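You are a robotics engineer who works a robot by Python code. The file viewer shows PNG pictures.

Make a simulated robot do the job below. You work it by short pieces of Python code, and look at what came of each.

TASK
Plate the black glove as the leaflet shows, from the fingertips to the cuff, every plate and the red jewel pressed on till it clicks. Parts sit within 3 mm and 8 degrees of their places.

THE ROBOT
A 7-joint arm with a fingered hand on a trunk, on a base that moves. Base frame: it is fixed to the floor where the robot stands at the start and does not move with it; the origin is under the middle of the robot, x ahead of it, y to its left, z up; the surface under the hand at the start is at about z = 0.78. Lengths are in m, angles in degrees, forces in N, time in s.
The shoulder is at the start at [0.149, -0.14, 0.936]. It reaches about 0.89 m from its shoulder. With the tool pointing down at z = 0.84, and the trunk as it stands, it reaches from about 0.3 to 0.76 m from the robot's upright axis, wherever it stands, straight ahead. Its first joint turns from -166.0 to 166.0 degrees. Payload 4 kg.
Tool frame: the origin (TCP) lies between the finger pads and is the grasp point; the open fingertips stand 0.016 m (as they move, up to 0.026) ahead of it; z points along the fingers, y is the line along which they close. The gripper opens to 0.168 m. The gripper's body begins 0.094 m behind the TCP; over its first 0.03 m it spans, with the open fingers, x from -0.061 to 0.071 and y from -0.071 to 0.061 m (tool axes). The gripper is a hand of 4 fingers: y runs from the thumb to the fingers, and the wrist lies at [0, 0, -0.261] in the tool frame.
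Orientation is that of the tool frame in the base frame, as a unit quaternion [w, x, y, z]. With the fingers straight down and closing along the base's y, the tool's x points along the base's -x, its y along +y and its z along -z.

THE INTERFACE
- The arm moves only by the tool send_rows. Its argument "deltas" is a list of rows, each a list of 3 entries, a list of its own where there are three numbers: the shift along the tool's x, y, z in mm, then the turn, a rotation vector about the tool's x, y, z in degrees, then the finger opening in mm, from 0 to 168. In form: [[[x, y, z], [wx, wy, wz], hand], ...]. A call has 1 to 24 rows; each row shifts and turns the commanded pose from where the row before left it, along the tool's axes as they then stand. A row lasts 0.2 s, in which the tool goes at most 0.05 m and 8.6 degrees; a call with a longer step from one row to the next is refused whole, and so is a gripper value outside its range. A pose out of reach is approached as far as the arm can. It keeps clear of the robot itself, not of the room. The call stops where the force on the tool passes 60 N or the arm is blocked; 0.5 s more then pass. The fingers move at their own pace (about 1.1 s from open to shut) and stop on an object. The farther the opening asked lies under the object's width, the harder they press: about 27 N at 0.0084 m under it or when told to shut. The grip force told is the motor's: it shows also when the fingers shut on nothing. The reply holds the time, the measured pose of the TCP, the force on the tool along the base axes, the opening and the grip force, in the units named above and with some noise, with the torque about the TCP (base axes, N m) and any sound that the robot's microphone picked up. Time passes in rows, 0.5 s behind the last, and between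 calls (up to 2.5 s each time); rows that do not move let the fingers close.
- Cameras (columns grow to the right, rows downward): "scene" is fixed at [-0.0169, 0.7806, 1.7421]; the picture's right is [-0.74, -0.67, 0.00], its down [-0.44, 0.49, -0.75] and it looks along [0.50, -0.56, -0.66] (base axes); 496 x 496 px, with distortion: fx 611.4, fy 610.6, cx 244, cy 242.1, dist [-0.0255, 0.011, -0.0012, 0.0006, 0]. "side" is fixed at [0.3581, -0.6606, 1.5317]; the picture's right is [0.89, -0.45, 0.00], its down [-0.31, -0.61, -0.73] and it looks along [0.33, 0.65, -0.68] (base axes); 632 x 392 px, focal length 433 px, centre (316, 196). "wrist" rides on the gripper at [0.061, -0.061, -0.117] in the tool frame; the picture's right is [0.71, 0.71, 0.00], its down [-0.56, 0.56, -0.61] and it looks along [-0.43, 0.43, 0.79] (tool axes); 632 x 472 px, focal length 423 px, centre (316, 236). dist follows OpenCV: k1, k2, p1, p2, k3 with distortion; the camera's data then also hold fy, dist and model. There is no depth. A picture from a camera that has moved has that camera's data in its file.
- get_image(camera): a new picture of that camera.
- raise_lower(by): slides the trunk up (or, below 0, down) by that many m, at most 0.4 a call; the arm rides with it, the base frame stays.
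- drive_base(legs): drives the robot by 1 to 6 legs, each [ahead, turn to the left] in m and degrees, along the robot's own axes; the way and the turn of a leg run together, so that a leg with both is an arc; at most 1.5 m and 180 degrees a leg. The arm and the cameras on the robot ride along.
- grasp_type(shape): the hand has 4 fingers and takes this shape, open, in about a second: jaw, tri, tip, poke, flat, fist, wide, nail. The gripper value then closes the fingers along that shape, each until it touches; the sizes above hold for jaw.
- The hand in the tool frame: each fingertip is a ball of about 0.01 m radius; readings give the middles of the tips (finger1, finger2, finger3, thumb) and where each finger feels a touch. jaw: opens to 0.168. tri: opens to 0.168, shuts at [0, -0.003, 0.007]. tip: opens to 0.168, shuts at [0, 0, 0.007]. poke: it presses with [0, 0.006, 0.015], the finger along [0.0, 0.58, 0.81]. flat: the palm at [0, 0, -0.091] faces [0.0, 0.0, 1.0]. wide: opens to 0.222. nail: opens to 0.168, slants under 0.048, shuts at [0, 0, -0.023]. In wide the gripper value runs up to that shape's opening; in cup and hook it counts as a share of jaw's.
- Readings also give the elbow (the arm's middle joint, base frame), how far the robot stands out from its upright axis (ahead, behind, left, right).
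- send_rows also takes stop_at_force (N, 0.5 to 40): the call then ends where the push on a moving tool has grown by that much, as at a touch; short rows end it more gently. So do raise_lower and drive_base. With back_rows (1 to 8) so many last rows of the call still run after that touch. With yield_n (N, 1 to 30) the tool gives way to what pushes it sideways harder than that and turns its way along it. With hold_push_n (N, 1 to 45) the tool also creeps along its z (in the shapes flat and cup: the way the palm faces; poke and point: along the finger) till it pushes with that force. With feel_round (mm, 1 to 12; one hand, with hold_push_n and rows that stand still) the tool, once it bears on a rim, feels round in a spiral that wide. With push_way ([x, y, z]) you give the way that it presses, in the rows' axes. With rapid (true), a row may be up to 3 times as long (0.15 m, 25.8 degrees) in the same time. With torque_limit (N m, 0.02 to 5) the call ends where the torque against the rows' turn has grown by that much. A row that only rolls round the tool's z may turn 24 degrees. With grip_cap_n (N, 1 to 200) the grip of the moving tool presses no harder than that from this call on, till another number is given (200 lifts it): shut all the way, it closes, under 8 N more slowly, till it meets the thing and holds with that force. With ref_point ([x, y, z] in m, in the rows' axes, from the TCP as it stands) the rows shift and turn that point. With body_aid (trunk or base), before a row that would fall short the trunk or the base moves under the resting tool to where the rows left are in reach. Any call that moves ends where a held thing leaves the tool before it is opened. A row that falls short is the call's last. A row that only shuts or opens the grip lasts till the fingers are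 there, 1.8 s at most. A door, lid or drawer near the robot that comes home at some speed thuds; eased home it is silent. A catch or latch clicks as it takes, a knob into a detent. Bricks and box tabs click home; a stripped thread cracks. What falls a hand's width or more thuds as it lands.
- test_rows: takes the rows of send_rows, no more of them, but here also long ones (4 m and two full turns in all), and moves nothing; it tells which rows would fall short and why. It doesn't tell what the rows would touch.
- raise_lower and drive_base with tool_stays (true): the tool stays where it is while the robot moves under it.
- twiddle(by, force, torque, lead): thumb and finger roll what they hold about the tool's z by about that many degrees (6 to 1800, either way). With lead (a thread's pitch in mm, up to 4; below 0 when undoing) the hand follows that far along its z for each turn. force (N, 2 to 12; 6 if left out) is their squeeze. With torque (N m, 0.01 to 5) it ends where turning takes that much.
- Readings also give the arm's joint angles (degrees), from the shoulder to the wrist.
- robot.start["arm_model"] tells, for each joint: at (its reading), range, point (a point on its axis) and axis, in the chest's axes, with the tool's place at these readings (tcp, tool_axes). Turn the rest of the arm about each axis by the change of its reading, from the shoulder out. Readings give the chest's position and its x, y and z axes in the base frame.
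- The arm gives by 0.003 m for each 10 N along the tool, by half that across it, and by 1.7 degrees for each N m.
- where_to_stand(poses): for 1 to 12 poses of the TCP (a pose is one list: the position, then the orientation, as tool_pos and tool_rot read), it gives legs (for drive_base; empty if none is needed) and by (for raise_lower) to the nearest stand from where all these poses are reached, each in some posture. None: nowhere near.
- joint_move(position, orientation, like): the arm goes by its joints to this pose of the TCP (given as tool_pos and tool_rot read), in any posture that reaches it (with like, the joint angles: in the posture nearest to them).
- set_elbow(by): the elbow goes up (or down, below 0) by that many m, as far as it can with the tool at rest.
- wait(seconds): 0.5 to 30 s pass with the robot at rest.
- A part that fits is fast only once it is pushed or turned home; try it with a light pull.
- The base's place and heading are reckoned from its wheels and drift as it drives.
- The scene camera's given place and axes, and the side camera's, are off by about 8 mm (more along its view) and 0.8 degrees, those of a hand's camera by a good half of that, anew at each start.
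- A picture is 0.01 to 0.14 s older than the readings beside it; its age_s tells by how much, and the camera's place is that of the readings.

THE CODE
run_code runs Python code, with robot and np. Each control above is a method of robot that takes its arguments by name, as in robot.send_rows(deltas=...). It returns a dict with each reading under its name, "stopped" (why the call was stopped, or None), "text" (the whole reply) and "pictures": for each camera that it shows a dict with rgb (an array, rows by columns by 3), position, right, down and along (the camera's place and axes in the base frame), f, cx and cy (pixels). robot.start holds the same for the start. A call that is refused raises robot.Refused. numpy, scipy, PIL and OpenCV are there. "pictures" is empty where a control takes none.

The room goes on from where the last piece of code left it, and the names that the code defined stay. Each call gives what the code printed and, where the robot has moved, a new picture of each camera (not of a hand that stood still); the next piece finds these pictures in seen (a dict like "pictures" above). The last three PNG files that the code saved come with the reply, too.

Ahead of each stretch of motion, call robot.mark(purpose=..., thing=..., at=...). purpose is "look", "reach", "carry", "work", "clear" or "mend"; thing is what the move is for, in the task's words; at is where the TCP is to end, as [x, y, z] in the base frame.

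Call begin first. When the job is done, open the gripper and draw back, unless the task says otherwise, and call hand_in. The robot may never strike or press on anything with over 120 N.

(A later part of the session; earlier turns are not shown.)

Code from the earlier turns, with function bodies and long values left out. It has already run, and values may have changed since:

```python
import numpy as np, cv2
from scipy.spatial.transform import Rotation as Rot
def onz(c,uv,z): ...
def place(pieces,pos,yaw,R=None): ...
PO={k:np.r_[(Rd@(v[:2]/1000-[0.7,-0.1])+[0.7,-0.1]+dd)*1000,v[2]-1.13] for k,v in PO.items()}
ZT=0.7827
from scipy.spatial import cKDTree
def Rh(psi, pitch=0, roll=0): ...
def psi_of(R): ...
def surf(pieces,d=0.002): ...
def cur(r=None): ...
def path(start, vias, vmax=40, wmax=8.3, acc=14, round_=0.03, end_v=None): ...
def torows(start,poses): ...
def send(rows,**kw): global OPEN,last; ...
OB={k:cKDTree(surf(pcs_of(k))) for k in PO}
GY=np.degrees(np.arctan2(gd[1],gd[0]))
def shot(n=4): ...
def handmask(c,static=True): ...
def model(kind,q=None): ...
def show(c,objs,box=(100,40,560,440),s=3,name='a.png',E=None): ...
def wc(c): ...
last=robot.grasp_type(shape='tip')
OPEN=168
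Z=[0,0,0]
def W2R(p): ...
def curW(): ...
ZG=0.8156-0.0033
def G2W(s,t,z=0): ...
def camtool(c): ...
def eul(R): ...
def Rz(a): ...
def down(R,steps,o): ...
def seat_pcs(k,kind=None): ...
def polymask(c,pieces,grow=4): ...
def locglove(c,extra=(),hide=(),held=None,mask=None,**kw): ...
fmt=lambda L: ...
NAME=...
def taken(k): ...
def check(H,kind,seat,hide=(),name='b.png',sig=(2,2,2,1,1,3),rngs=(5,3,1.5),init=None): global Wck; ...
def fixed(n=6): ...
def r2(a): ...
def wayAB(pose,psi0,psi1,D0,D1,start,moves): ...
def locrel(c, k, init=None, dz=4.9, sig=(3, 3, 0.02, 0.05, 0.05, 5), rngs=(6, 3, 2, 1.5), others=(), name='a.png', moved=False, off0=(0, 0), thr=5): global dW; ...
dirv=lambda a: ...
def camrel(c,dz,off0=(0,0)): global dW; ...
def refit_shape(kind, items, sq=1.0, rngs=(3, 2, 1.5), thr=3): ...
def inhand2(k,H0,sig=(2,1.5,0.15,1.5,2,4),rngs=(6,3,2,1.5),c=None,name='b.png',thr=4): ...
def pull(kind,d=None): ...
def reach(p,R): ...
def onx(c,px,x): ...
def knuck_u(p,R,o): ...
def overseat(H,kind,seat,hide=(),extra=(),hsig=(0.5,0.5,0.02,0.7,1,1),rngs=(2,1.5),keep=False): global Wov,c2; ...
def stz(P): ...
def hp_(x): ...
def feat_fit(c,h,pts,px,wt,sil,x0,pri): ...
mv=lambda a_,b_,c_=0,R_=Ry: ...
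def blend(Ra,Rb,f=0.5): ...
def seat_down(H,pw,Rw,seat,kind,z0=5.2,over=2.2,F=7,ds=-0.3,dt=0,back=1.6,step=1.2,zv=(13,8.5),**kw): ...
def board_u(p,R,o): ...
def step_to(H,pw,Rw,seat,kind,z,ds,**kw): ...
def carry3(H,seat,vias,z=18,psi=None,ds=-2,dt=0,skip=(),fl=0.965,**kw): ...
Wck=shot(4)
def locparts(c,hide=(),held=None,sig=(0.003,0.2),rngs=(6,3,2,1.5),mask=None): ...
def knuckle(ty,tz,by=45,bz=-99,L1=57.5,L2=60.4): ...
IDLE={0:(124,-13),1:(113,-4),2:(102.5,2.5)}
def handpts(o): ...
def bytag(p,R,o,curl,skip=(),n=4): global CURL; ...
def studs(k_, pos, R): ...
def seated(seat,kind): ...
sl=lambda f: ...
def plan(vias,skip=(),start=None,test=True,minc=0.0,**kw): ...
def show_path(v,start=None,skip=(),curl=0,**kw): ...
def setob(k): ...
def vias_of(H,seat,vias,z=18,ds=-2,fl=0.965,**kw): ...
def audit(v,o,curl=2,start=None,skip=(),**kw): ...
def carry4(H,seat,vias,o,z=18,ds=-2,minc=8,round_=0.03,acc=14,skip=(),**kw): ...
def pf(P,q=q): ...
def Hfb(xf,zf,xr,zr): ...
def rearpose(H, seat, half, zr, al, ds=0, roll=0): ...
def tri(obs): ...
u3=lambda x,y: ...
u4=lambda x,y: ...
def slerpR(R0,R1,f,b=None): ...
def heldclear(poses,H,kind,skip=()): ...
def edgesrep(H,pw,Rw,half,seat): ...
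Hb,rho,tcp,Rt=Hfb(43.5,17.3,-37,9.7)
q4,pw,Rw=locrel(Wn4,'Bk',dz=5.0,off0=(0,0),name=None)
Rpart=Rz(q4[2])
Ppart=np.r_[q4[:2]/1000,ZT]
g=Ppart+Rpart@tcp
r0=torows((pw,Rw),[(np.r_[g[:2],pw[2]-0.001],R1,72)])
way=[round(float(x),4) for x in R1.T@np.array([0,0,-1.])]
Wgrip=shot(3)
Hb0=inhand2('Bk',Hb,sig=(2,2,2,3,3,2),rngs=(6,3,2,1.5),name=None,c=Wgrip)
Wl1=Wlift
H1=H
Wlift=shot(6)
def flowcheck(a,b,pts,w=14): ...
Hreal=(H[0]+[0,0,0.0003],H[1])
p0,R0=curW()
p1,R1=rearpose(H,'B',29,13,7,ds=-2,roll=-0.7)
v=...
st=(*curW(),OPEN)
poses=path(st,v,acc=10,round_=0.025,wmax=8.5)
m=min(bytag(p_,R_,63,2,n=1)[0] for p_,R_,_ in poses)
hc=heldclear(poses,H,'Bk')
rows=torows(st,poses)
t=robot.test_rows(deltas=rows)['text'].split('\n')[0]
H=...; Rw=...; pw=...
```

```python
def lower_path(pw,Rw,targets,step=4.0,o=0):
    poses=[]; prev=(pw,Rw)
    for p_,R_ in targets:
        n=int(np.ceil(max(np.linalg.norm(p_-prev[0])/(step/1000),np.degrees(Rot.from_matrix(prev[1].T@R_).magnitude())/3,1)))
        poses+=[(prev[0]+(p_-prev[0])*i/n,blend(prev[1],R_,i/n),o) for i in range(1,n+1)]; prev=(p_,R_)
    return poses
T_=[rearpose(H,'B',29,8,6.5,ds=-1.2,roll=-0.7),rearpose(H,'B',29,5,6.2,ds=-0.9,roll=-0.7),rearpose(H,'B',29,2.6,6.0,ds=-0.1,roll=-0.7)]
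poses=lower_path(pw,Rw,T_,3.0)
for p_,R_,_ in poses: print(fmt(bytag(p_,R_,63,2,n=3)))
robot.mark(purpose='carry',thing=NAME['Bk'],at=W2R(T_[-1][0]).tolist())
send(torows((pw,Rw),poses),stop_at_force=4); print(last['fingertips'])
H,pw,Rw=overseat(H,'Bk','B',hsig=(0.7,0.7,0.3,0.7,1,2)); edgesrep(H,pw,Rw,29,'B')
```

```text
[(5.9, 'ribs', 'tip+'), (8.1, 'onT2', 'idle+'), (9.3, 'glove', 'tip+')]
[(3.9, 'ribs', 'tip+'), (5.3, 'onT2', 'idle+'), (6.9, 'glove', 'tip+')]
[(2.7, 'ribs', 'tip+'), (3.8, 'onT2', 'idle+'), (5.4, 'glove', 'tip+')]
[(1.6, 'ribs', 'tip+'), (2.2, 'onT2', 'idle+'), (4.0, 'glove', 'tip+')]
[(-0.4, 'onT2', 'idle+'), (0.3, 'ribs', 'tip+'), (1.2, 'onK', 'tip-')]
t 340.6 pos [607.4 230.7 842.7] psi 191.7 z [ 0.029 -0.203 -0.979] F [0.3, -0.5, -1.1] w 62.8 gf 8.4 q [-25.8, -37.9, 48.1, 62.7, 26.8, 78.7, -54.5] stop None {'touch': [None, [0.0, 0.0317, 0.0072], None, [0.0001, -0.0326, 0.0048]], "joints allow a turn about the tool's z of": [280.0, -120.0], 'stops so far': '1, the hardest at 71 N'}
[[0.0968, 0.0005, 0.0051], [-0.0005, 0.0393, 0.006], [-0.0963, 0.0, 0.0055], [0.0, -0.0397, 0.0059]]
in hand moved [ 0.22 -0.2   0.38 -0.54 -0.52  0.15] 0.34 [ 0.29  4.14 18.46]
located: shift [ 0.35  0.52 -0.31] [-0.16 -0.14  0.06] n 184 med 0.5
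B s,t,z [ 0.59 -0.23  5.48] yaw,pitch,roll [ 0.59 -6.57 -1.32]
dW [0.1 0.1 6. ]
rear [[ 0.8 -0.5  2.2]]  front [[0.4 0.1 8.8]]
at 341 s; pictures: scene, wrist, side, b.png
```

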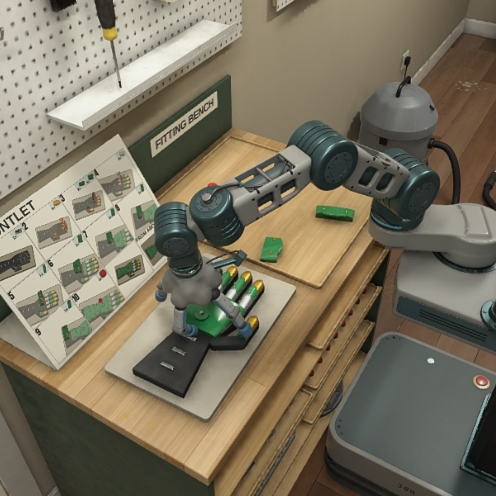

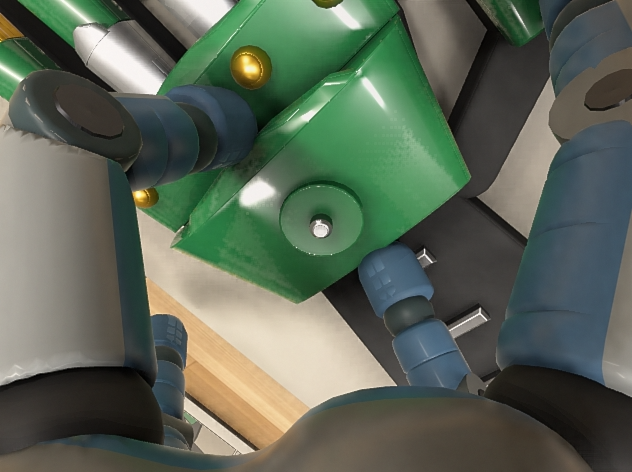

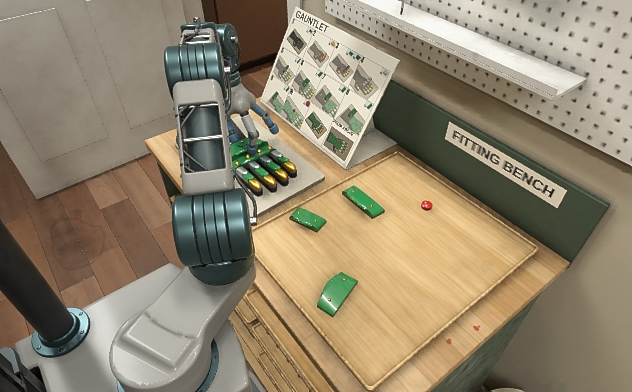

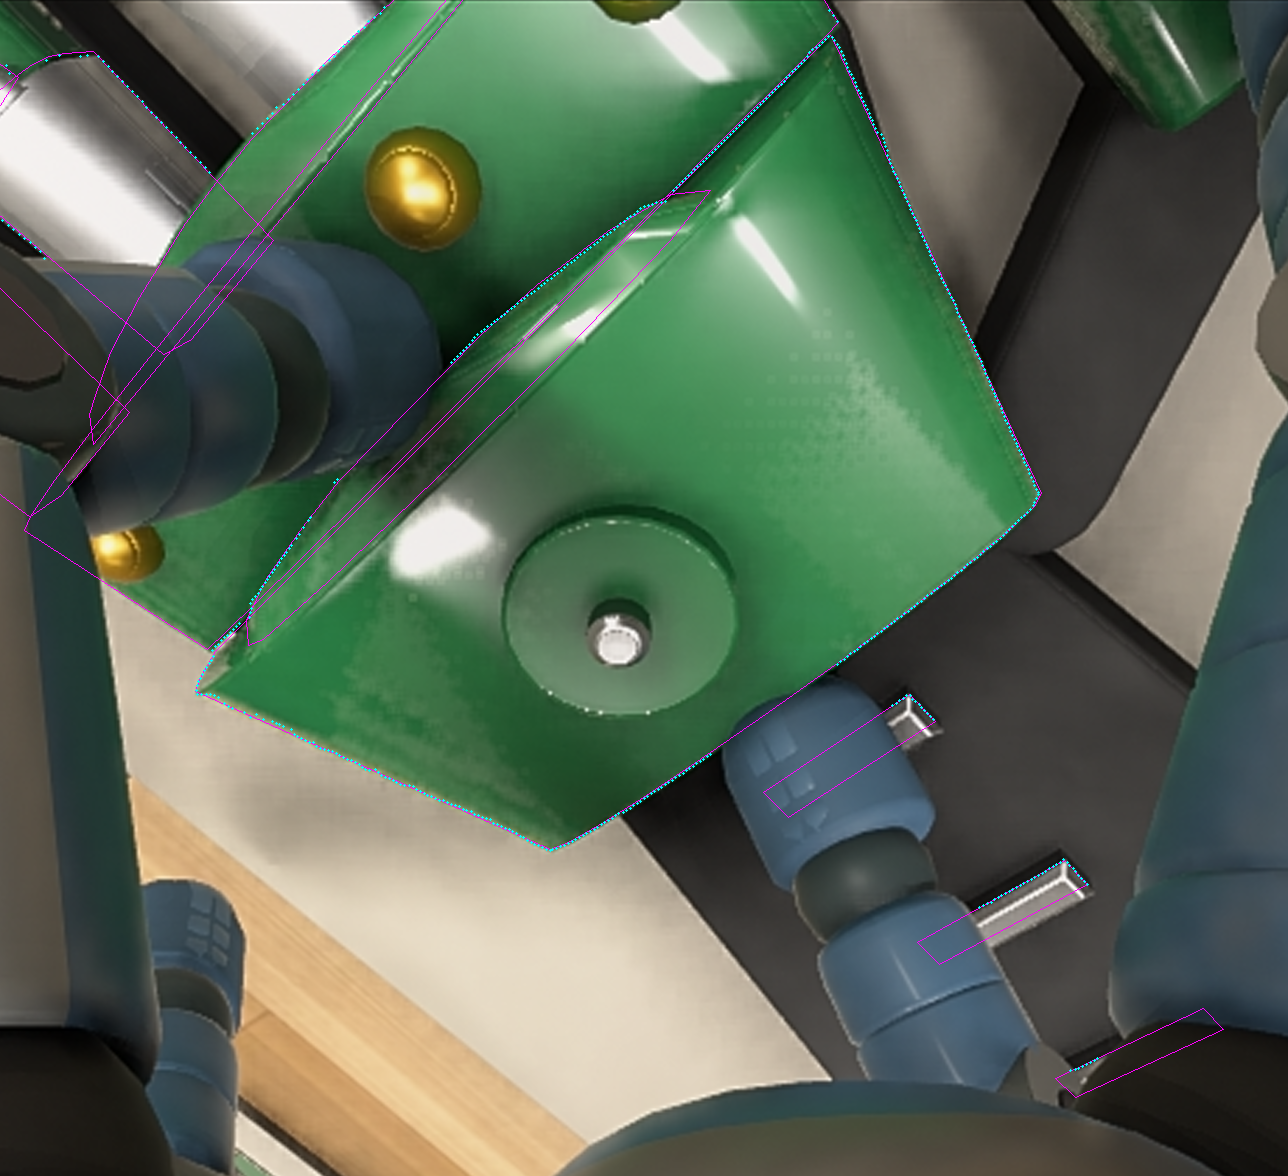

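```python
RP=Rh(191.9); pB=lambda zb:G2W(-45,0,zb+15.9)
print(stz(pw))
poses=[(pw,Rw,70),(pw+[0,0,0.0005],Rw,70),(pw+[0,0,0.004],Rw,71),(pw+[0,0,0.012],blend(Rw,RP,0.2),71),(pB(30)+[0.0005,-0.002,0],blend(Rw,RP,0.55),71),(pB(37),blend(Rw,RP,0.9),55),(pB(37),RP,25),(pB(34),RP,9),(pB(32),RP,9)]
ONLYCURL=False; OB['tmp']=cKDTree(np.r_[surf(seat_pcs('B','Bk')),studs('Bk',G2W(-45,0,2),Rz(GY))])
for p_,R_,o_ in poses: print(fmt(bytag(p_,R_,o_,0,n=3)))
del OB['tmp']
robot.mark(purpose='work',thing=NAME['Bk'],at=W2R(pB(23)).tolist())
send(torows((pw,Rw),poses)); print(last['fingertips'])
pw,Rw,a,b=check(None,'Bk','B')
```

```text
[[-44.2   0.2  24.4]]
[(-2.5, 'ribs', 'tip+'), (0.1, 'onK', 'tip-'), (0.3, 'glove', 'tip+')]
[(-2.1, 'ribs', 'tip+'), (0.6, 'onK', 'tip-'), (0.8, 'glove', 'tip+')]
[(0.6, 'ribs', 'tip+'), (3.8, 'onK', 'tip-'), (3.8, 'tmp', 'tip+')]
[(7.8, 'tmp', 'tip+'), (9.6, 'onK', 'tip-'), (9.6, 'ribs', 'tip+')]
[(15.1, 'onK', 'tip-'), (15.7, 'tmp', 'tip-'), (22.1, 'ribs', 'tip+')]
[(14.8, 'tmp', 'tip-'), (19.2, 'onK', 'tip-'), (33.4, 'ribs', 'tip+')]
[(13.8, 'tmp', 'tip-'), (24.6, 'onK', 'tip-'), (37.8, 'ribs', 'tip-')]
[(10.3, 'tmp', 'tip-'), (25.6, 'onK', 'tip-'), (32.0, 'ribs', 'tip-')]
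[(8.7, 'tmp', 'tip-'), (23.8, 'onK', 'tip-'), (30.1, 'ribs', 'tip-')]
t 343.3 pos [606.8 232.  867. ] psi 191.8 z [-0.     0.002 -1.   ] F [0.4, 0.0, 0.8] w 11.8 gf 1.5 q [-6.4, -55.0, 42.4, 66.4, -0.3, 71.1, -30.6] stop None {"joints allow a turn about the tool's z of": [210.0, -140.0], 'stops so far': '1, the hardest at 71 N'}
[[0.1242, -0.0003, -0.013], [0.0001, 0.0159, 0.0059], [-0.1233, 0.001, -0.0127], [0.0004, -0.0133, 0.0073]]
located: shift [ 0.97 -0.28 -0.5 ] [-0.09 -0.11  0.1 ] n 295 med 0.45
seen B s,t,z [-0.32 -0.18  1.72] yaw,pitch,roll [-0.15  0.89 -0.17]
at 343 s; pictures: scene, wrist, side, b.png
```

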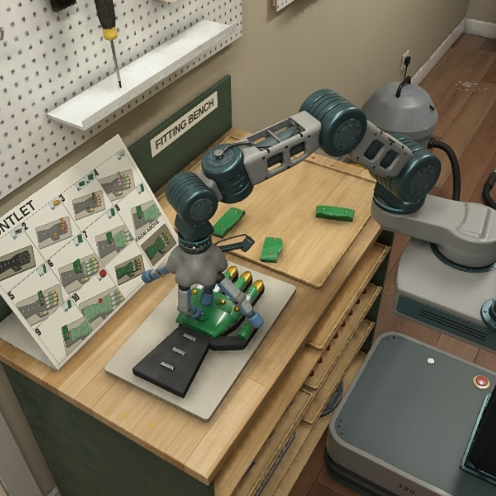

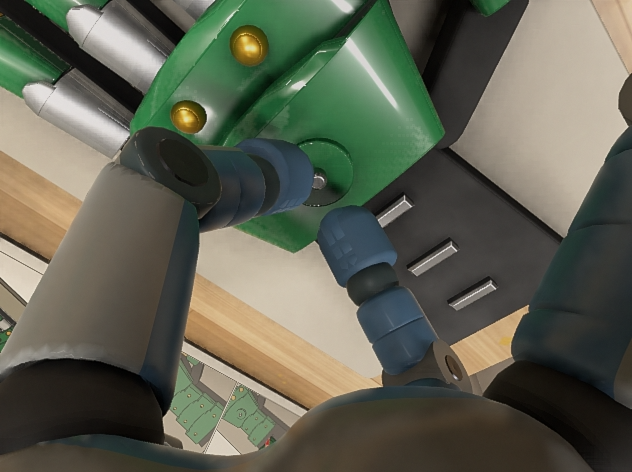

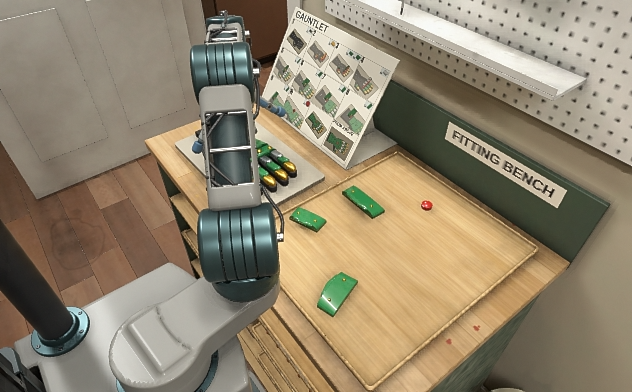

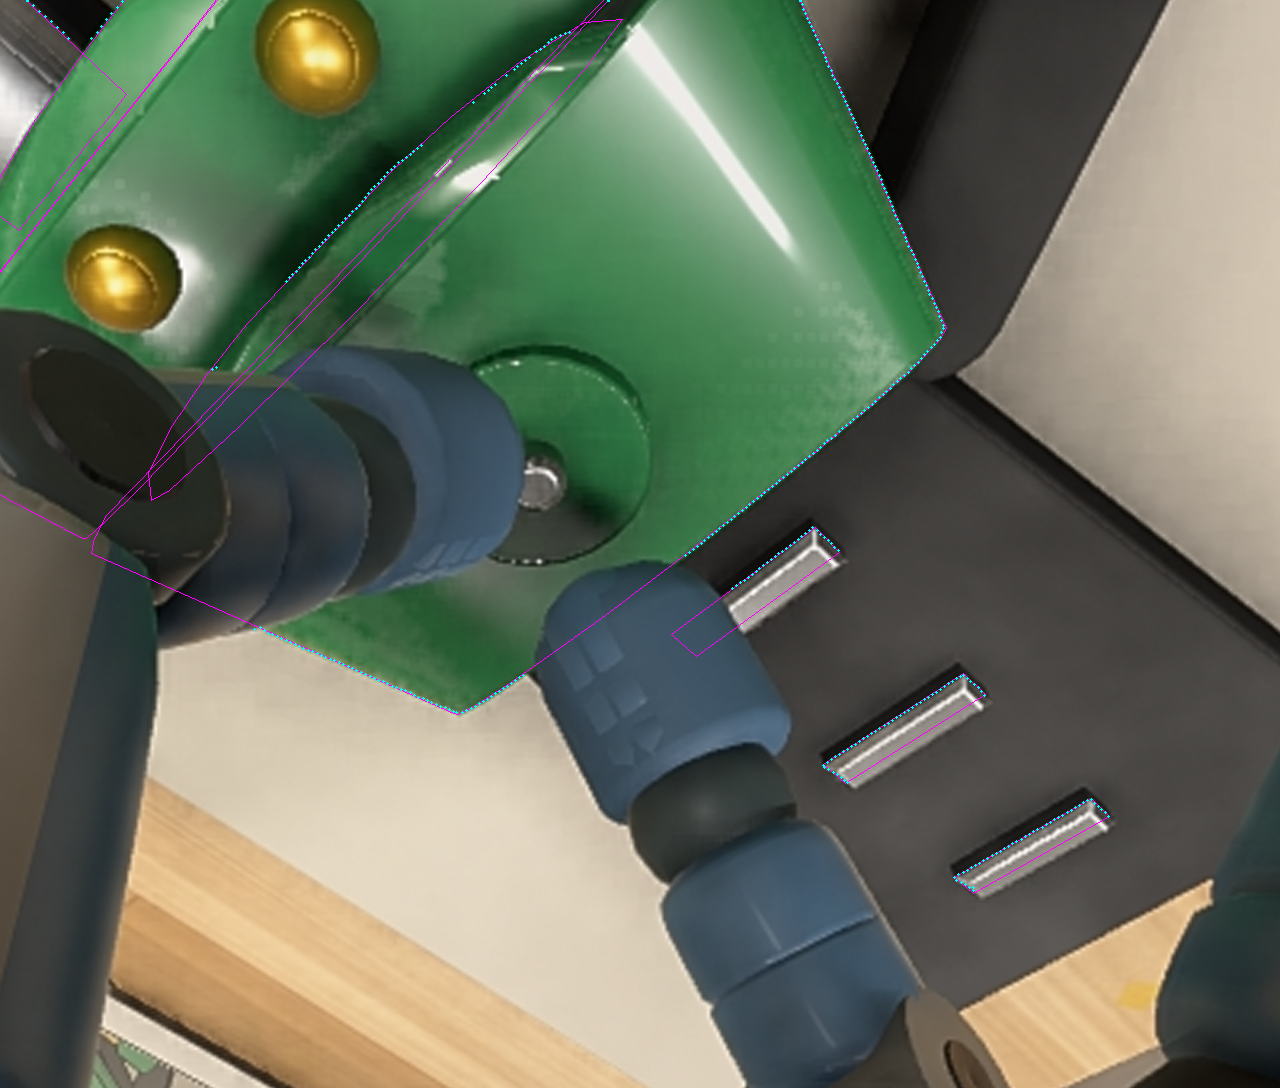

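```python
print(stz(pw),eul(RP.T@Rw))
c_=locglove(Wck,hide=('B',),mask=handmask(Wck)|polymask(wc(Wck),seat_pcs('B','Bk'),6))
print([stz(onz(c_,(150+x/3.2,30+y/3.2),ZG+0.0245)).round(1) for x,y in ((650,455),(540,350),(545,563))], stz(onz(c_,(150+541/3.2,30+486/3.2),ZG+0.029)))
tg=[(pB(27.5),RP),(pB(18.5),RP)]
poses=lower_path(pw,Rw,tg[:1],3.0,o=6)+lower_path(*tg[0],tg[1:],1.3,o=6)
robot.mark(purpose='work',thing=NAME['Bk'],at=W2R(pB(23)).tolist())
send(torows((pw,Rw),poses),stop_at_force=10); print(last['fingertips'])
pw,Rw,a,b=check(None,'Bk','B'); print(stz(pw))
```

```text
[[-45.4   0.5  49.2]] [ 0.06 -0.19 -0.03]
located: shift [ 0.97 -0.28 -0.5 ] [-0.09 -0.11  0.1 ] n 295 med 0.45
[array([[-54.3, -11.9,  24.5]]), array([[-34.7, -12.1,  24.5]]), array([[-56.7,   8.6,  24.5]])] [[-46.   -1.1  29. ]]
t 345.7 pos [607.4 232.6 853.5] psi 191.7 z [-0.006 -0.003 -1.   ] F [0.6, -0.9, 6.4] w 7.5 gf 5.1 q [-6.3, -55.0, 43.7, 67.0, -0.7, 69.6, -30.2] stop None {'touch': [None, [0.0002, 0.0032, 0.011], None, [-0.0019, -0.0078, 0.0136]], "joints allow a turn about the tool's z of": [210.0, -140.0], 'heard': 'snap', 'stops so far': '1, the hardest at 71 N'}
[[0.1112, -0.0006, -0.0029], [0.0, 0.0075, 0.004], [-0.1126, -0.0001, -0.0037], [0.0001, -0.0093, 0.0032]]
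located: shift [ 2.4  -1.08  1.25] [-0.21 -0.02 -0.07] n 303 med 0.45
seen B s,t,z [-0.03 -0.39  0.63] yaw,pitch,roll [-0.42  1.06 -0.05]
[[-45.2  -0.4  36.4]]
at 346 s; pictures: scene, wrist, side, b.png
```

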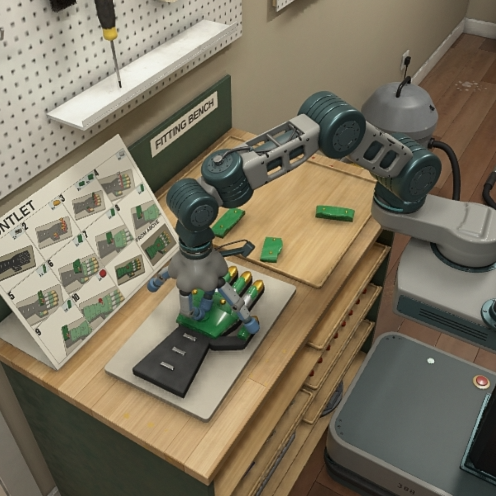

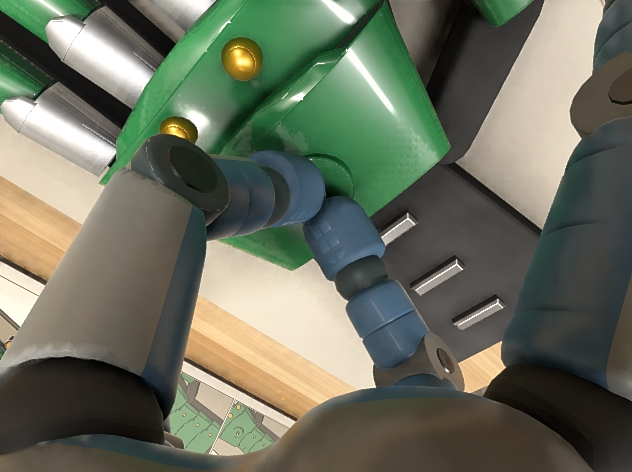

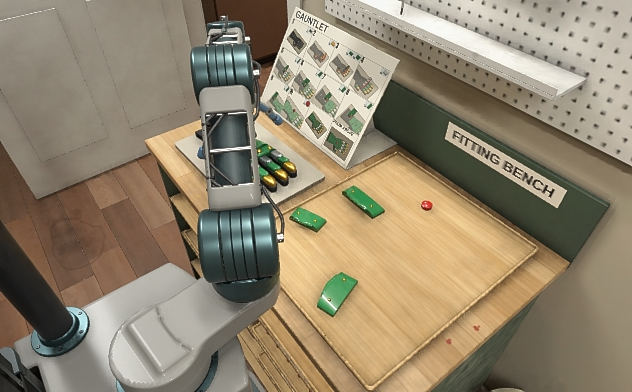

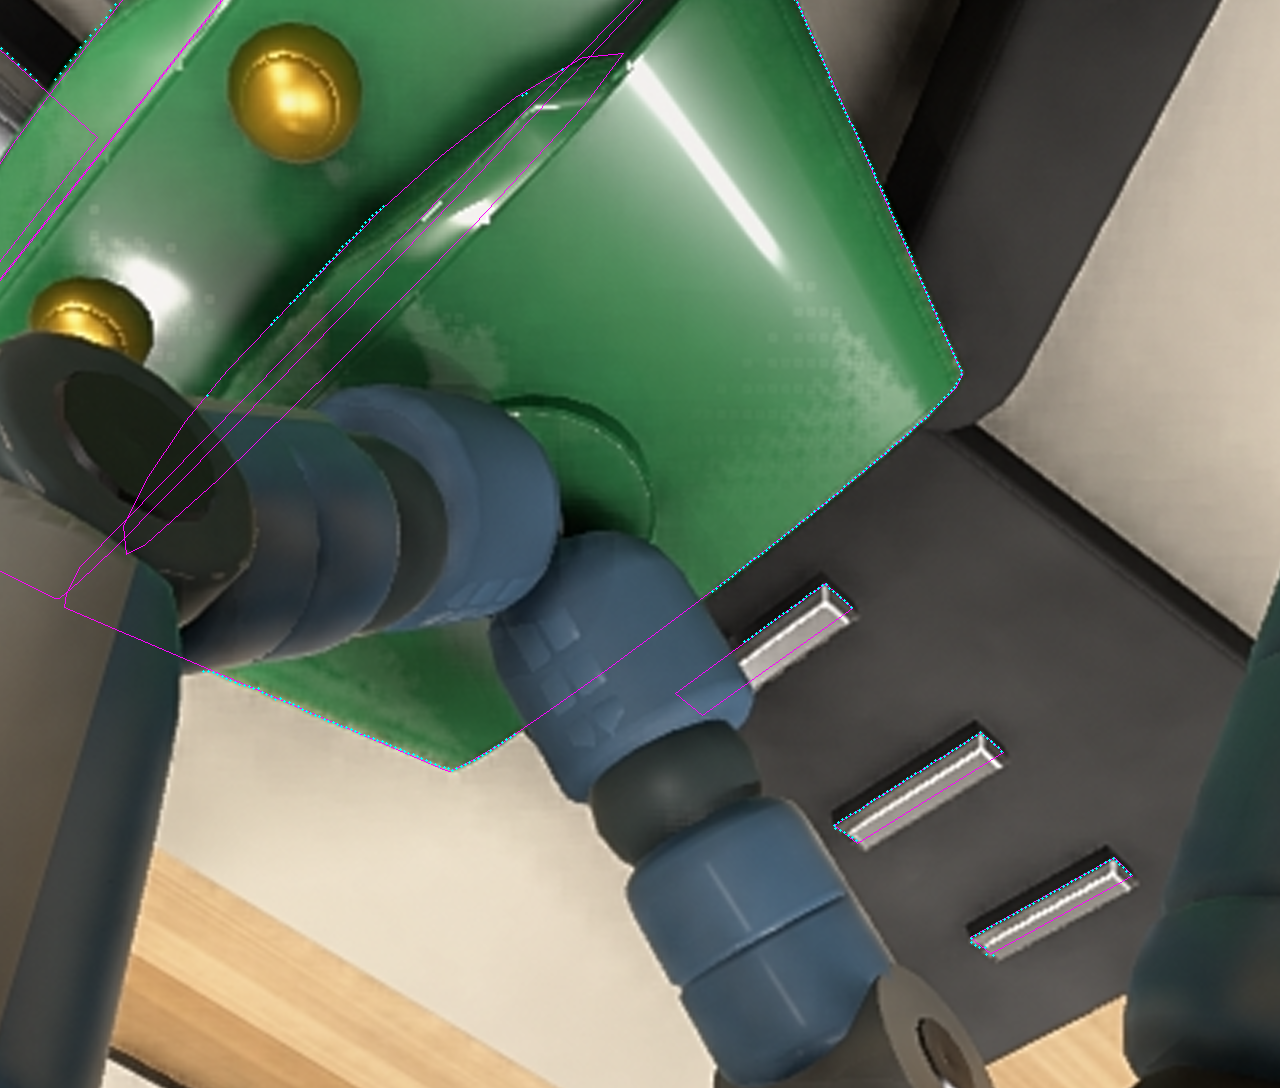

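```python
def studs(k_,pos,R):
    P_=[]; th=np.linspace(0,6.3,40)
    if k_=='Kn':
        for t_,z_ in((17.6,24.5),(-17.6,24.5),(52.7,19),(-52.7,19)): P_+=[(r_*np.cos(a),t_+r_*np.sin(a),z_-dz_) for r_,dz_ in((0,0),(4,1.5),(6.5,6)) for a in th]
    if k_=='Bk': P_+=[(r_*np.cos(a),r_*np.sin(a),z_) for r_,z_ in((0,27.6),(3,27.6),(4,26.5),(6,23),(8,23),(10,23),(12,23),(14,23),(15.5,23),(15.5,21)) for a in th]
    return pos+np.array(P_).reshape(-1,3)/1000@R.T
seated('B','Bk'); IDLE[2]=(102.3,3.0); ONLYCURL=False
Hc,rho,tcpc,Rtc=Hfb(19+6.5+8.7,16.0,-19-8.7,10.0); print(rho,tcpc)
gl=OB['glove'].data; S_=np.array(stz(gl)); print('glove cloud',S_.min(0),S_.max(0),len(gl))
for k in ('cA','cB','cC'):
    Rpart=Rz(PO[k][2]); g=np.r_[PO[k][:2]/1000,ZT]+Rpart@tcpc; R1=Rpart@Rtc
    print(k,round(psi_of(R1)%360,1),fmt(bytag(g,R1,58,0,n=4)),fmt(bytag(g,R1,43,2,skip=(k,),n=4)))
ONLYCURL=True
for al in (10,12,14):
    for zr in (4,5,6):
        p1,R1=rearpose(Hc,'C1',19,zr,al)
        print(al,zr,fmt(bytag(p1,R1,43,2,n=3)),fmt(bytag(p1,R1,49,2,n=2)))
```

```text
5.536414504341635 [0.0026 0.     0.0197]
glove cloud [-234.6 -130.7  -35.3] [136.4 103.6  -0.6] 57680
cA 119.1 [(1.1, 'glove', 'idle+'), (2.1, 'onI1', 'idle+'), (7.0, 'cA', 'tip+'), (12.9, 'ribs', 'idle+')] [(1.0, 'glove', 'idle+'), (2.1, 'onI1', 'idle+'), (6.9, 'tray', 'idle+'), (12.9, 'ribs', 'idle+')]
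cB 28.4 [(6.1, 'cB', 'tip-'), (19.9, 'tray', 'idle-'), (38.2, 'rimn', 'idle-'), (97.9, 'cC', 'idle+')] [(6.9, 'tray', 'idle+'), (12.6, 'rimn', 'idle-'), (97.9, 'cC', 'idle+'), (108.1, 'rimr', 'fing+')]
cC 100.6 [(6.4, 'cC', 'tip-'), (19.9, 'tray', 'idle-'), (27.7, 'glove', 'idle+'), (38.7, 'rim', 'idle+')] [(6.9, 'tray', 'idle+'), (12.0, 'rim', 'idle+'), (27.2, 'glove', 'idle+'), (50.6, 'leaflet', 'idle+')]
10 4 [(-2.4, 'onB', 'tip-'), (1.8, 'ribs', 'tip+'), (3.9, 'glove', 'tip+')] [(-2.0, 'onB', 'tip-'), (-0.5, 'ribs', 'tip+')]
10 5 [(-1.4, 'onB', 'tip-'), (2.6, 'ribs', 'tip+'), (4.9, 'glove', 'tip+')] [(-1.0, 'onB', 'tip-'), (0.4, 'ribs', 'tip+')]
10 6 [(-0.5, 'onB', 'tip-'), (3.4, 'ribs', 'tip+'), (5.9, 'glove', 'tip+')] [(-0.0, 'onB', 'tip-'), (1.3, 'ribs', 'tip+')]
12 4 [(-0.5, 'onB', 'tip-'), (1.3, 'ribs', 'tip+'), (3.5, 'glove', 'tip+')] [(-1.0, 'ribs', 'tip+'), (-0.2, 'onB', 'tip-')]
12 5 [(0.5, 'onB', 'tip-'), (2.1, 'ribs', 'tip+'), (4.5, 'glove', 'tip+')] [(-0.2, 'ribs', 'tip+'), (0.8, 'onB', 'tip-')]
12 6 [(1.4, 'onB', 'tip-'), (2.9, 'ribs', 'tip+'), (5.5, 'glove', 'tip+')] [(0.7, 'ribs', 'tip+'), (1.8, 'onB', 'tip-')]
14 4 [(0.9, 'ribs', 'tip+'), (1.5, 'onB', 'tip-'), (3.1, 'glove', 'tip+')] [(-1.6, 'ribs', 'tip+'), (1.7, 'onB', 'tip-')]
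14 5 [(1.6, 'ribs', 'tip+'), (2.4, 'onB', 'tip-'), (4.1, 'glove', 'tip+')] [(-0.7, 'ribs', 'tip+'), (2.7, 'onB', 'tip-')]
14 6 [(2.4, 'ribs', 'tip+'), (3.3, 'onB', 'tip-'), (5.1, 'glove', 'tip+')] [(0.2, 'ribs', 'tip+'), (3.6, 'onB', 'tip-')]
at 346 s; pictures: none, as the robot has not moved
```

```python
ONLYCURL=False
Rpart=Rz(PO['cA'][2]); Pp=np.r_[PO['cA'][:2]/1000,ZT]
def cuffpose(k,pit,dpsi=0,q=None,dy=0):
    q=PO[k] if q is None else q
    Rp_=Rz(q[2]+dpsi); mid=tcpc+0.0067*Rtc[:,2]+[0,dy/1000,0]
    Rt_=Rtc@Rot.from_euler('y',pit,degrees=True).as_matrix()
    return np.r_[q[:2]/1000,ZT]+Rp_@(mid-0.0067*Rt_[:,2]),Rp_@Rt_
g,R1=cuffpose('cA',5); print('idle+ z',(g+R1@[0.124,0,-0.013])[2]-ZT,'idle- z',(g+R1@[-0.124,0,-0.013])[2]-ZT)
for dpsi in (-3,0,3,6):
    for pit in (4,6,8):
        g,R1=cuffpose('cA',pit,dpsi); out=[]
        for ix,iz in ((124,-13),(118.5,-8),(113,-4),(107.5,0),(102.3,3)):
            c_=g+R1@np.array([ix,0,iz])/1000; out.append(round(min(OB['glove'].query(c_)[0],OB['onI1'].query(c_)[0])*1000-10,1))
        c0=g+R1@np.array([124,0,-13])/1000
        print(dpsi,pit,out,np.array(stz(c0)).round(0),'idle- bottom',[round(((g+R1@np.array([-ix,0,iz])/1000)[2]-ZT)*1000-9.7,1) for ix,iz in ((124,-13),(113,-4),(102.3,3))])
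S_=np.array(stz(gl)); m=(S_[:,1]<-35)&(S_[:,1]>-70)&(S_[:,0]>100)&(S_[:,2]>-15); print(S_[m].max(0),S_[m].min(0))
s_,d_=fixed(6)
show(s_,[],(195,235,295,335),10,'b.png')
```

```text
idle+ z 0.043290383255352505 idle- z 0.021776589497336407
-3 4 [5.0, 6.7, 8.1, 9.9, 7.0] [[119. -41.  12.]] idle- bottom [np.float64(14.3), np.float64(6.1), np.float64(-0.1)]
-3 6 [7.4, 8.7, 9.1, 11.0, 10.5] [[120. -40.  16.]] idle- bottom [np.float64(9.9), np.float64(2.1), np.float64(-3.7)]
-3 8 [10.7, 11.3, 10.8, 11.7, 14.0] [[121. -40.  20.]] idle- bottom [np.float64(5.5), np.float64(-1.8), np.float64(-7.2)]
0 4 [3.9, 8.4, 12.4, 9.8, 7.4] [[120. -47.  12.]] idle- bottom [np.float64(14.3), np.float64(6.1), np.float64(-0.1)]
0 6 [6.3, 9.6, 13.8, 13.5, 10.9] [[121. -46.  16.]] idle- bottom [np.float64(9.9), np.float64(2.1), np.float64(-3.7)]
0 8 [9.5, 11.3, 15.3, 16.4, 14.4] [[122. -46.  20.]] idle- bottom [np.float64(5.5), np.float64(-1.8), np.float64(-7.2)]
3 4 [5.5, 9.1, 13.1, 10.0, 8.1] [[122. -53.  12.]] idle- bottom [np.float64(14.3), np.float64(6.1), np.float64(-0.1)]
3 6 [7.5, 11.0, 14.4, 13.7, 11.5] [[123. -52.  16.]] idle- bottom [np.float64(9.9), np.float64(2.1), np.float64(-3.7)]
3 8 [10.4, 12.5, 16.4, 17.4, 14.9] [[124. -52.  20.]] idle- bottom [np.float64(5.5), np.float64(-1.8), np.float64(-7.2)]
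6 4 [8.4, 11.7, 14.2, 10.4, 9.1] [[125. -59.  12.]] idle- bottom [np.float64(14.3), np.float64(6.1), np.float64(-0.1)]
6 6 [10.1, 13.4, 16.4, 14.1, 12.3] [[126. -58.  16.]] idle- bottom [np.float64(9.9), np.float64(2.1), np.float64(-3.7)]
6 8 [12.7, 14.7, 18.2, 17.8, 15.6] [[127. -58.  20.]] idle- bottom [np.float64(5.5), np.float64(-1.8), np.float64(-7.2)]
[109.8 -42.1  -0.6] [100.1 -64.1 -13.8]
at 346 s; pictures: b.png
```

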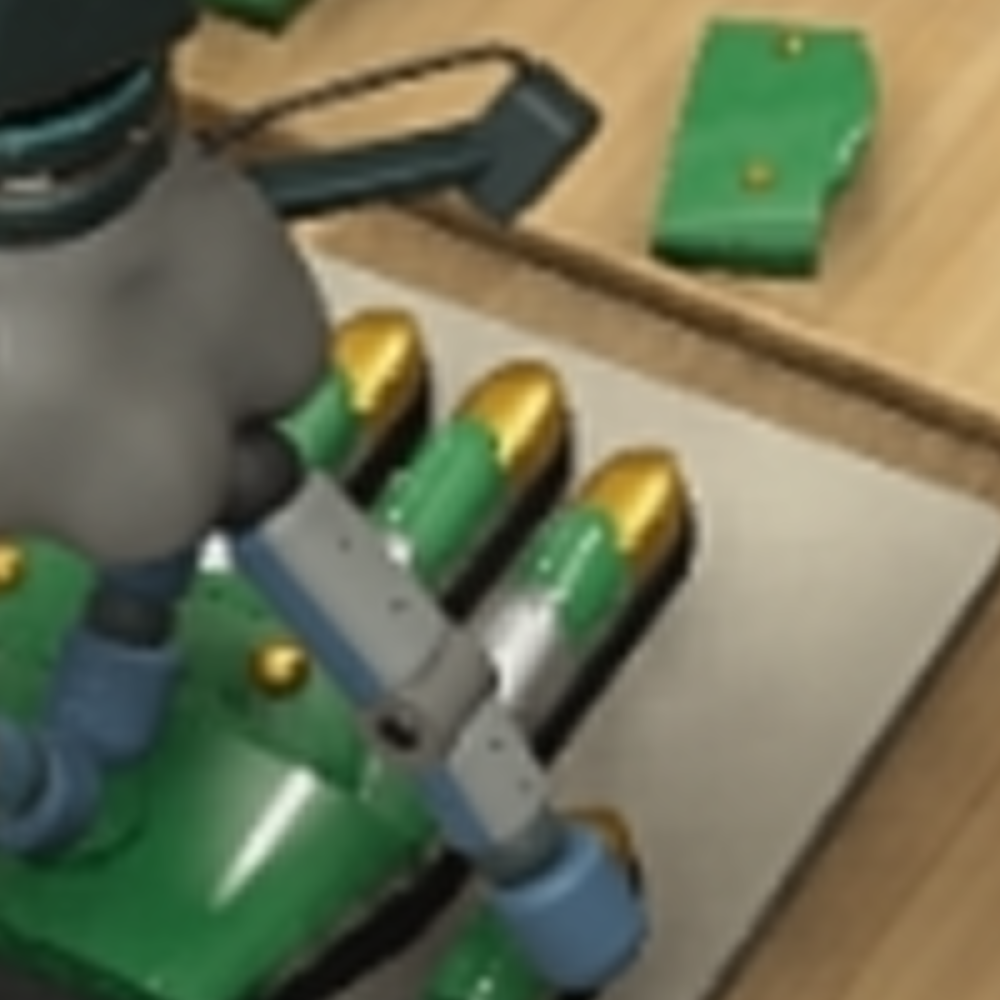

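```python
g,R1=cuffpose('cA',3.7,1.5); p0,R0=curW(); to=g+[0,0,0.012]
v=[(p0+[0,0,0.010],R0,16),(np.array([0.615,0.19,0.872]),slerpR(R0,R1,0.15),40),(np.array([0.645,0.03,0.866]),slerpR(R0,R1,0.7),58),(np.r_[g[:2]+[0,0.006],0.842],slerpR(R0,R1,0.97),58),(to,R1,58)]
poses,m=audit(v,0,curl=0,start=(p0,R0,16),acc=13,round_=0.02,wmax=8.5)
```

```text
[607. 232. 857.] 191.7 [(6.5, 'onB', 'tip-'), (19.9, 'onK', 'tip-'), (28.7, 'ribs', 'tip-')]
[610. 214. 864.] 187.1 [(8.7, 'onB', 'tip+'), (16.5, 'onK', 'tip-'), (32.2, 'ribs', 'tip+')]
[616. 185. 871.] 179.7 [(19.6, 'onB', 'tip+'), (25.3, 'onK', 'tip-'), (28.6, 'onM3', 'tip-')]
[622. 150. 871.] 171.3 [(19.3, 'onK', 'tip+'), (24.6, 'onB', 'tip+'), (28.1, 'onM2', 'tip-')]
[629. 116. 869.] 162.9 [(22.3, 'onR3', 'tip+'), (27.6, 'onM2', 'tip-'), (27.7, 'onK', 'tip+')]
[635.  82. 868.] 154.4 [(20.6, 'onR2', 'tip+'), (28.0, 'onR1', 'tip+'), (30.4, 'onR3', 'tip+')]
[642.  47. 867.] 146.0 [(24.5, 'onR1', 'tip+'), (29.5, 'onR2', 'tip+'), (33.7, 'ribs', 'tip+')]
[647.  14. 861.] 137.5 [(37.0, 'onR1', 'tip+'), (42.2, 'glove', 'tip+'), (44.5, 'onI2', 'idle+')]
[650. -18. 850.] 129.1 [(36.2, 'onI1', 'idle+'), (36.7, 'onI2', 'idle+'), (37.1, 'cA', 'tip-')]
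[652. -41. 839.] 122.3 [(27.8, 'onI1', 'idle+'), (28.3, 'cA', 'tip-'), (36.3, 'onM1', 'idle+')]
[653. -47. 821.] 120.7 [(14.1, 'cA', 'tip+'), (14.4, 'onI1', 'idle+'), (21.9, 'glove', 'idle+')]
[653. -49. 814.] 120.3 [(9.7, 'cA', 'tip+'), (10.2, 'onI1', 'idle+'), (16.6, 'glove', 'idle+')]
at 346 s; pictures: none, as the robot has not moved
```

```python
v[0]=(p0+[0,0,0.013],R0,16)
pc=p0-[0,0,0.002]
rows=torows((pc,R0),[(p0,R0,16)])+plan(v,start=(p0,R0,16),acc=12,round_=0.015,wmax=8.5,minc=4)
robot.mark(purpose='reach',thing=NAME['cA'],at=W2R(g).tolist())
send(rows); print(last['fingertips'])
Wn=shot(6)
q,pw,Rw=locrel(Wn,'cA',dz=5.5,off0=(0,0),name=None)
cc=camrel(Wn,5.5,(0,0))
show(cc,[place(model('cA'),np.r_[q[:2]/1000,ZT],0,Rz(q[2]))],(160,20,480,320),4,'a.png')
for i in (1,3): print(pf(pw+Rw@np.array(last['fingertips'][i]),q).round(1))
```

```text
13 rows, clearance (np.float64(5.4), 'onB', 'tip', 0)
every row is in reach
t 349.0 pos [652.8 -49.5 818.5] psi 120.4 z [-0.121  0.009 -0.993] F [0.9, -0.4, 0.0] w 58.9 gf 0.1 q [25.9, -63.5, 20.2, 113.4, -8.3, 50.3, 22.7] stop None {"joints allow a turn about the tool's z of": [150.0, -200.0], 'stops so far': '1, the hardest at 71 N'}
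[[0.1236, 0.0002, -0.0126], [0.0001, 0.0379, 0.0066], [-0.124, -0.0005, -0.0132], [-0.0001, -0.0382, 0.0056]]
cA [ 654.1  -45.8 -150.6] diff [-0.6  1.1  0.2] err 0.23 372
tool [652.3 -49.3 812.7] 120.3 [-0.115  0.008 -0.993]
[-33.8   0.8  19.8]
[41.9  2.8 28. ]
at 349 s; pictures: scene, wrist, side, a.png
```

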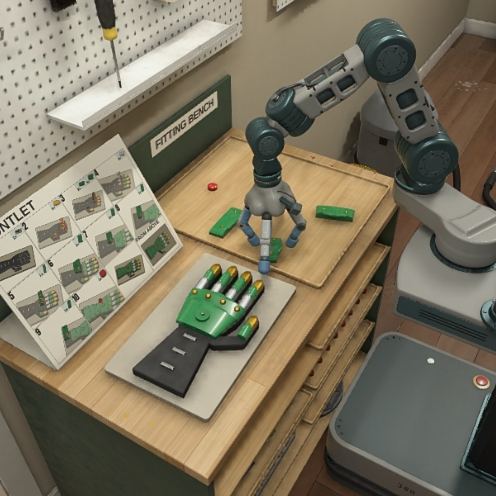

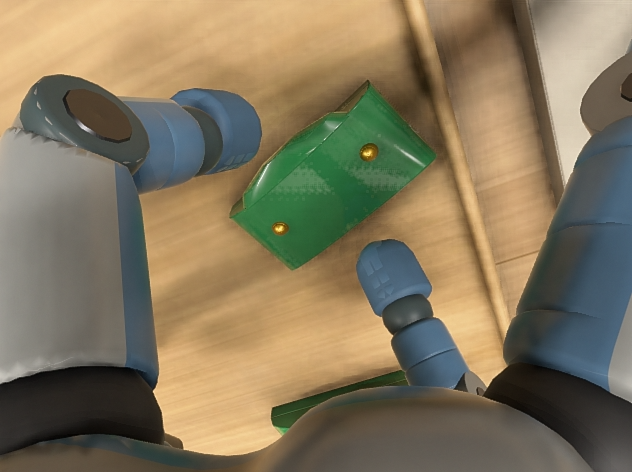

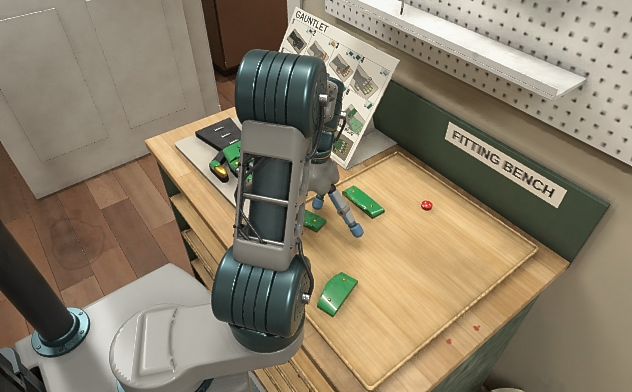

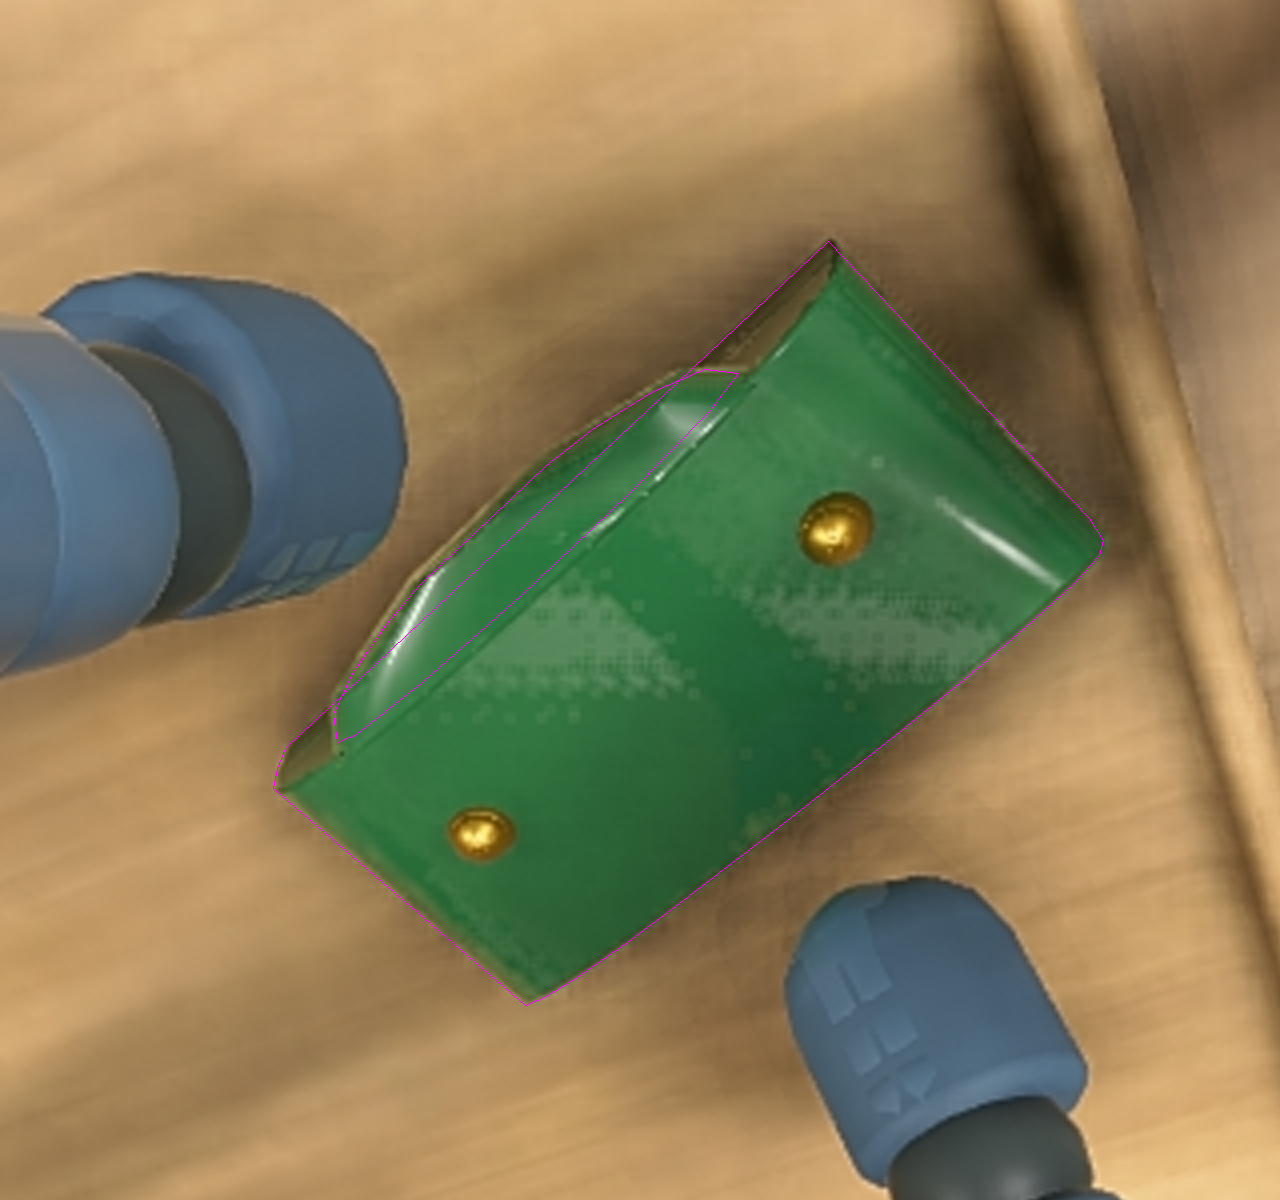

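```python
def cuffpick(k,q,pw,Rw,pit=0,dpsi=0,o=58,lift=(2,5,9,9),cap=5):
    global Wgrip,Wlift
    PO[k]=q; g,R1=cuffpose(k,pit,dpsi); Hk=((Rz(q[2]).T@R1).T@(Rz(q[2]).T@(np.r_[q[:2]/1000,ZT]-g)),R1.T@Rz(q[2]))
    poses=lower_path(pw,Rw,[(g+[0,0,0.006],R1),(g+[0,0,0.0015],R1)],6.0,o=o); poses[-1]=(poses[-1][0],R1,o-4)
    print([fmt(bytag(p_,R_,o_,0,n=2)) for p_,R_,o_ in poses])
    robot.mark(purpose='reach',thing=NAME[k],at=W2R(g).tolist())
    send(torows((pw,Rw),poses),stop_at_force=8)
    if last['stopped']: return
    way=[round(float(x),4) for x in R1.T@np.array([0,0,-1.])]
    send([[Z,Z,o-4]]*3+[[Z,Z,0]]*2,hold_push_n=3,grip_cap_n=cap,push_way=way); print(last['fingertips'])
    Wgrip=shot(2); H0=inhand2(k,Hk,sig=(2,2,1.5,3,3,2),rngs=(6,3,2,1.5),name=None,c=Wgrip); print('planned',(Hk[0]*1000).round(2),eul(Hk[1].T@H0[1]))
    if last['stopped'] or last['touch'][1] is None or last['touch'][3] is None: return
    robot.mark(purpose='carry',thing=NAME[k],at=(cur()[0]+[0,0,sum(lift)/1000]).tolist())
    send(down(R1,[-x for x in lift],0)); print(last['fingertips']); Wlift=shot(6)
    H=inhand2(k,H0,sig=(2,2,1,3,3,2),rngs=(6,3,2,1.5),name=None,c=Wlift); print('moved',((H[0]-H0[0])*1000).round(2),eul(H0[1].T@H[1]))
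    show(camtool(Wlift),[place(model(k),H[0],0,H[1])],(140,20,500,330),3.5,'a.png')
    return H
H=cuffpick('cA',q,pw,Rw,3.7,1.5)
```

```text
[[(5.5, 'onI1', 'idle+'), (7.5, 'cA', 'tip+')], [(3.7, 'onI1', 'idle+'), (5.0, 'cA', 'tip+')]]
t 350.0 pos [651.9 -48.3 809.8] psi 120.4 z [-0.118  0.007 -0.993] F [-0.6, -0.9, 0.0] w 53.0 gf 0.0 q [25.6, -63.5, 21.5, 113.6, -8.1, 48.8, 22.7] stop None {"joints allow a turn about the tool's z of": [160.0, -200.0], 'stops so far': '1, the hardest at 71 N'}
t 352.1 pos [651.4 -49.1 806.7] psi 120.4 z [-0.117  0.009 -0.993] F [0.5, 1.0, 1.2] w 42.7 gf 4.9 q [25.7, -63.6, 21.8, 113.9, -7.9, 48.1, 22.6] stop None {'mean force': [0.4, 0.1, 1.63], 'touch': [None, [-0.0017, 0.0265, 0.0095], None, [-0.0005, -0.0209, 0.0061]], "joints allow a turn about the tool's z of": [160.0, -200.0], 'stops so far': '1, the hardest at 71 N'}
[[0.109, -0.0001, -0.0012], [0.0008, 0.0322, 0.0059], [-0.1105, 0.0, -0.0014], [0.0004, -0.0279, 0.005]]
in hand [-1.49  6.61 17.75] [-90.19   6.48   2.53] [89.81  6.48  2.53] err 0.28 327
planned [-0.81  4.49 19.3 ] [ 0.9   0.92 -1.13]
t 353.4 pos [651.  -50.1 831.8] psi 120.4 z [-0.119  0.008 -0.993] F [-0.3, 0.2, -0.3] w 42.5 gf 4.8 q [25.4, -63.0, 18.3, 113.0, -8.7, 52.6, 23.3] stop None {'touch': [None, [-0.0001, 0.0236, 0.0071], None, [-0.0005, -0.021, 0.0061]], "joints allow a turn about the tool's z of": [160.0, -200.0], 'stops so far': '1, the hardest at 71 N'}
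[[0.1025, 0.0004, 0.0026], [0.0008, 0.0322, 0.0059], [-0.1032, 0.0009, 0.0023], [0.0004, -0.0279, 0.005]]
in hand [-1.31  6.3  17.44] [-89.83   5.7    2.32] [90.17  5.7   2.32] err 0.23 311
moved [ 0.18 -0.31 -0.3 ] [ 0.39 -0.76 -0.25]
at 353 s; pictures: scene, wrist, side, a.png
```

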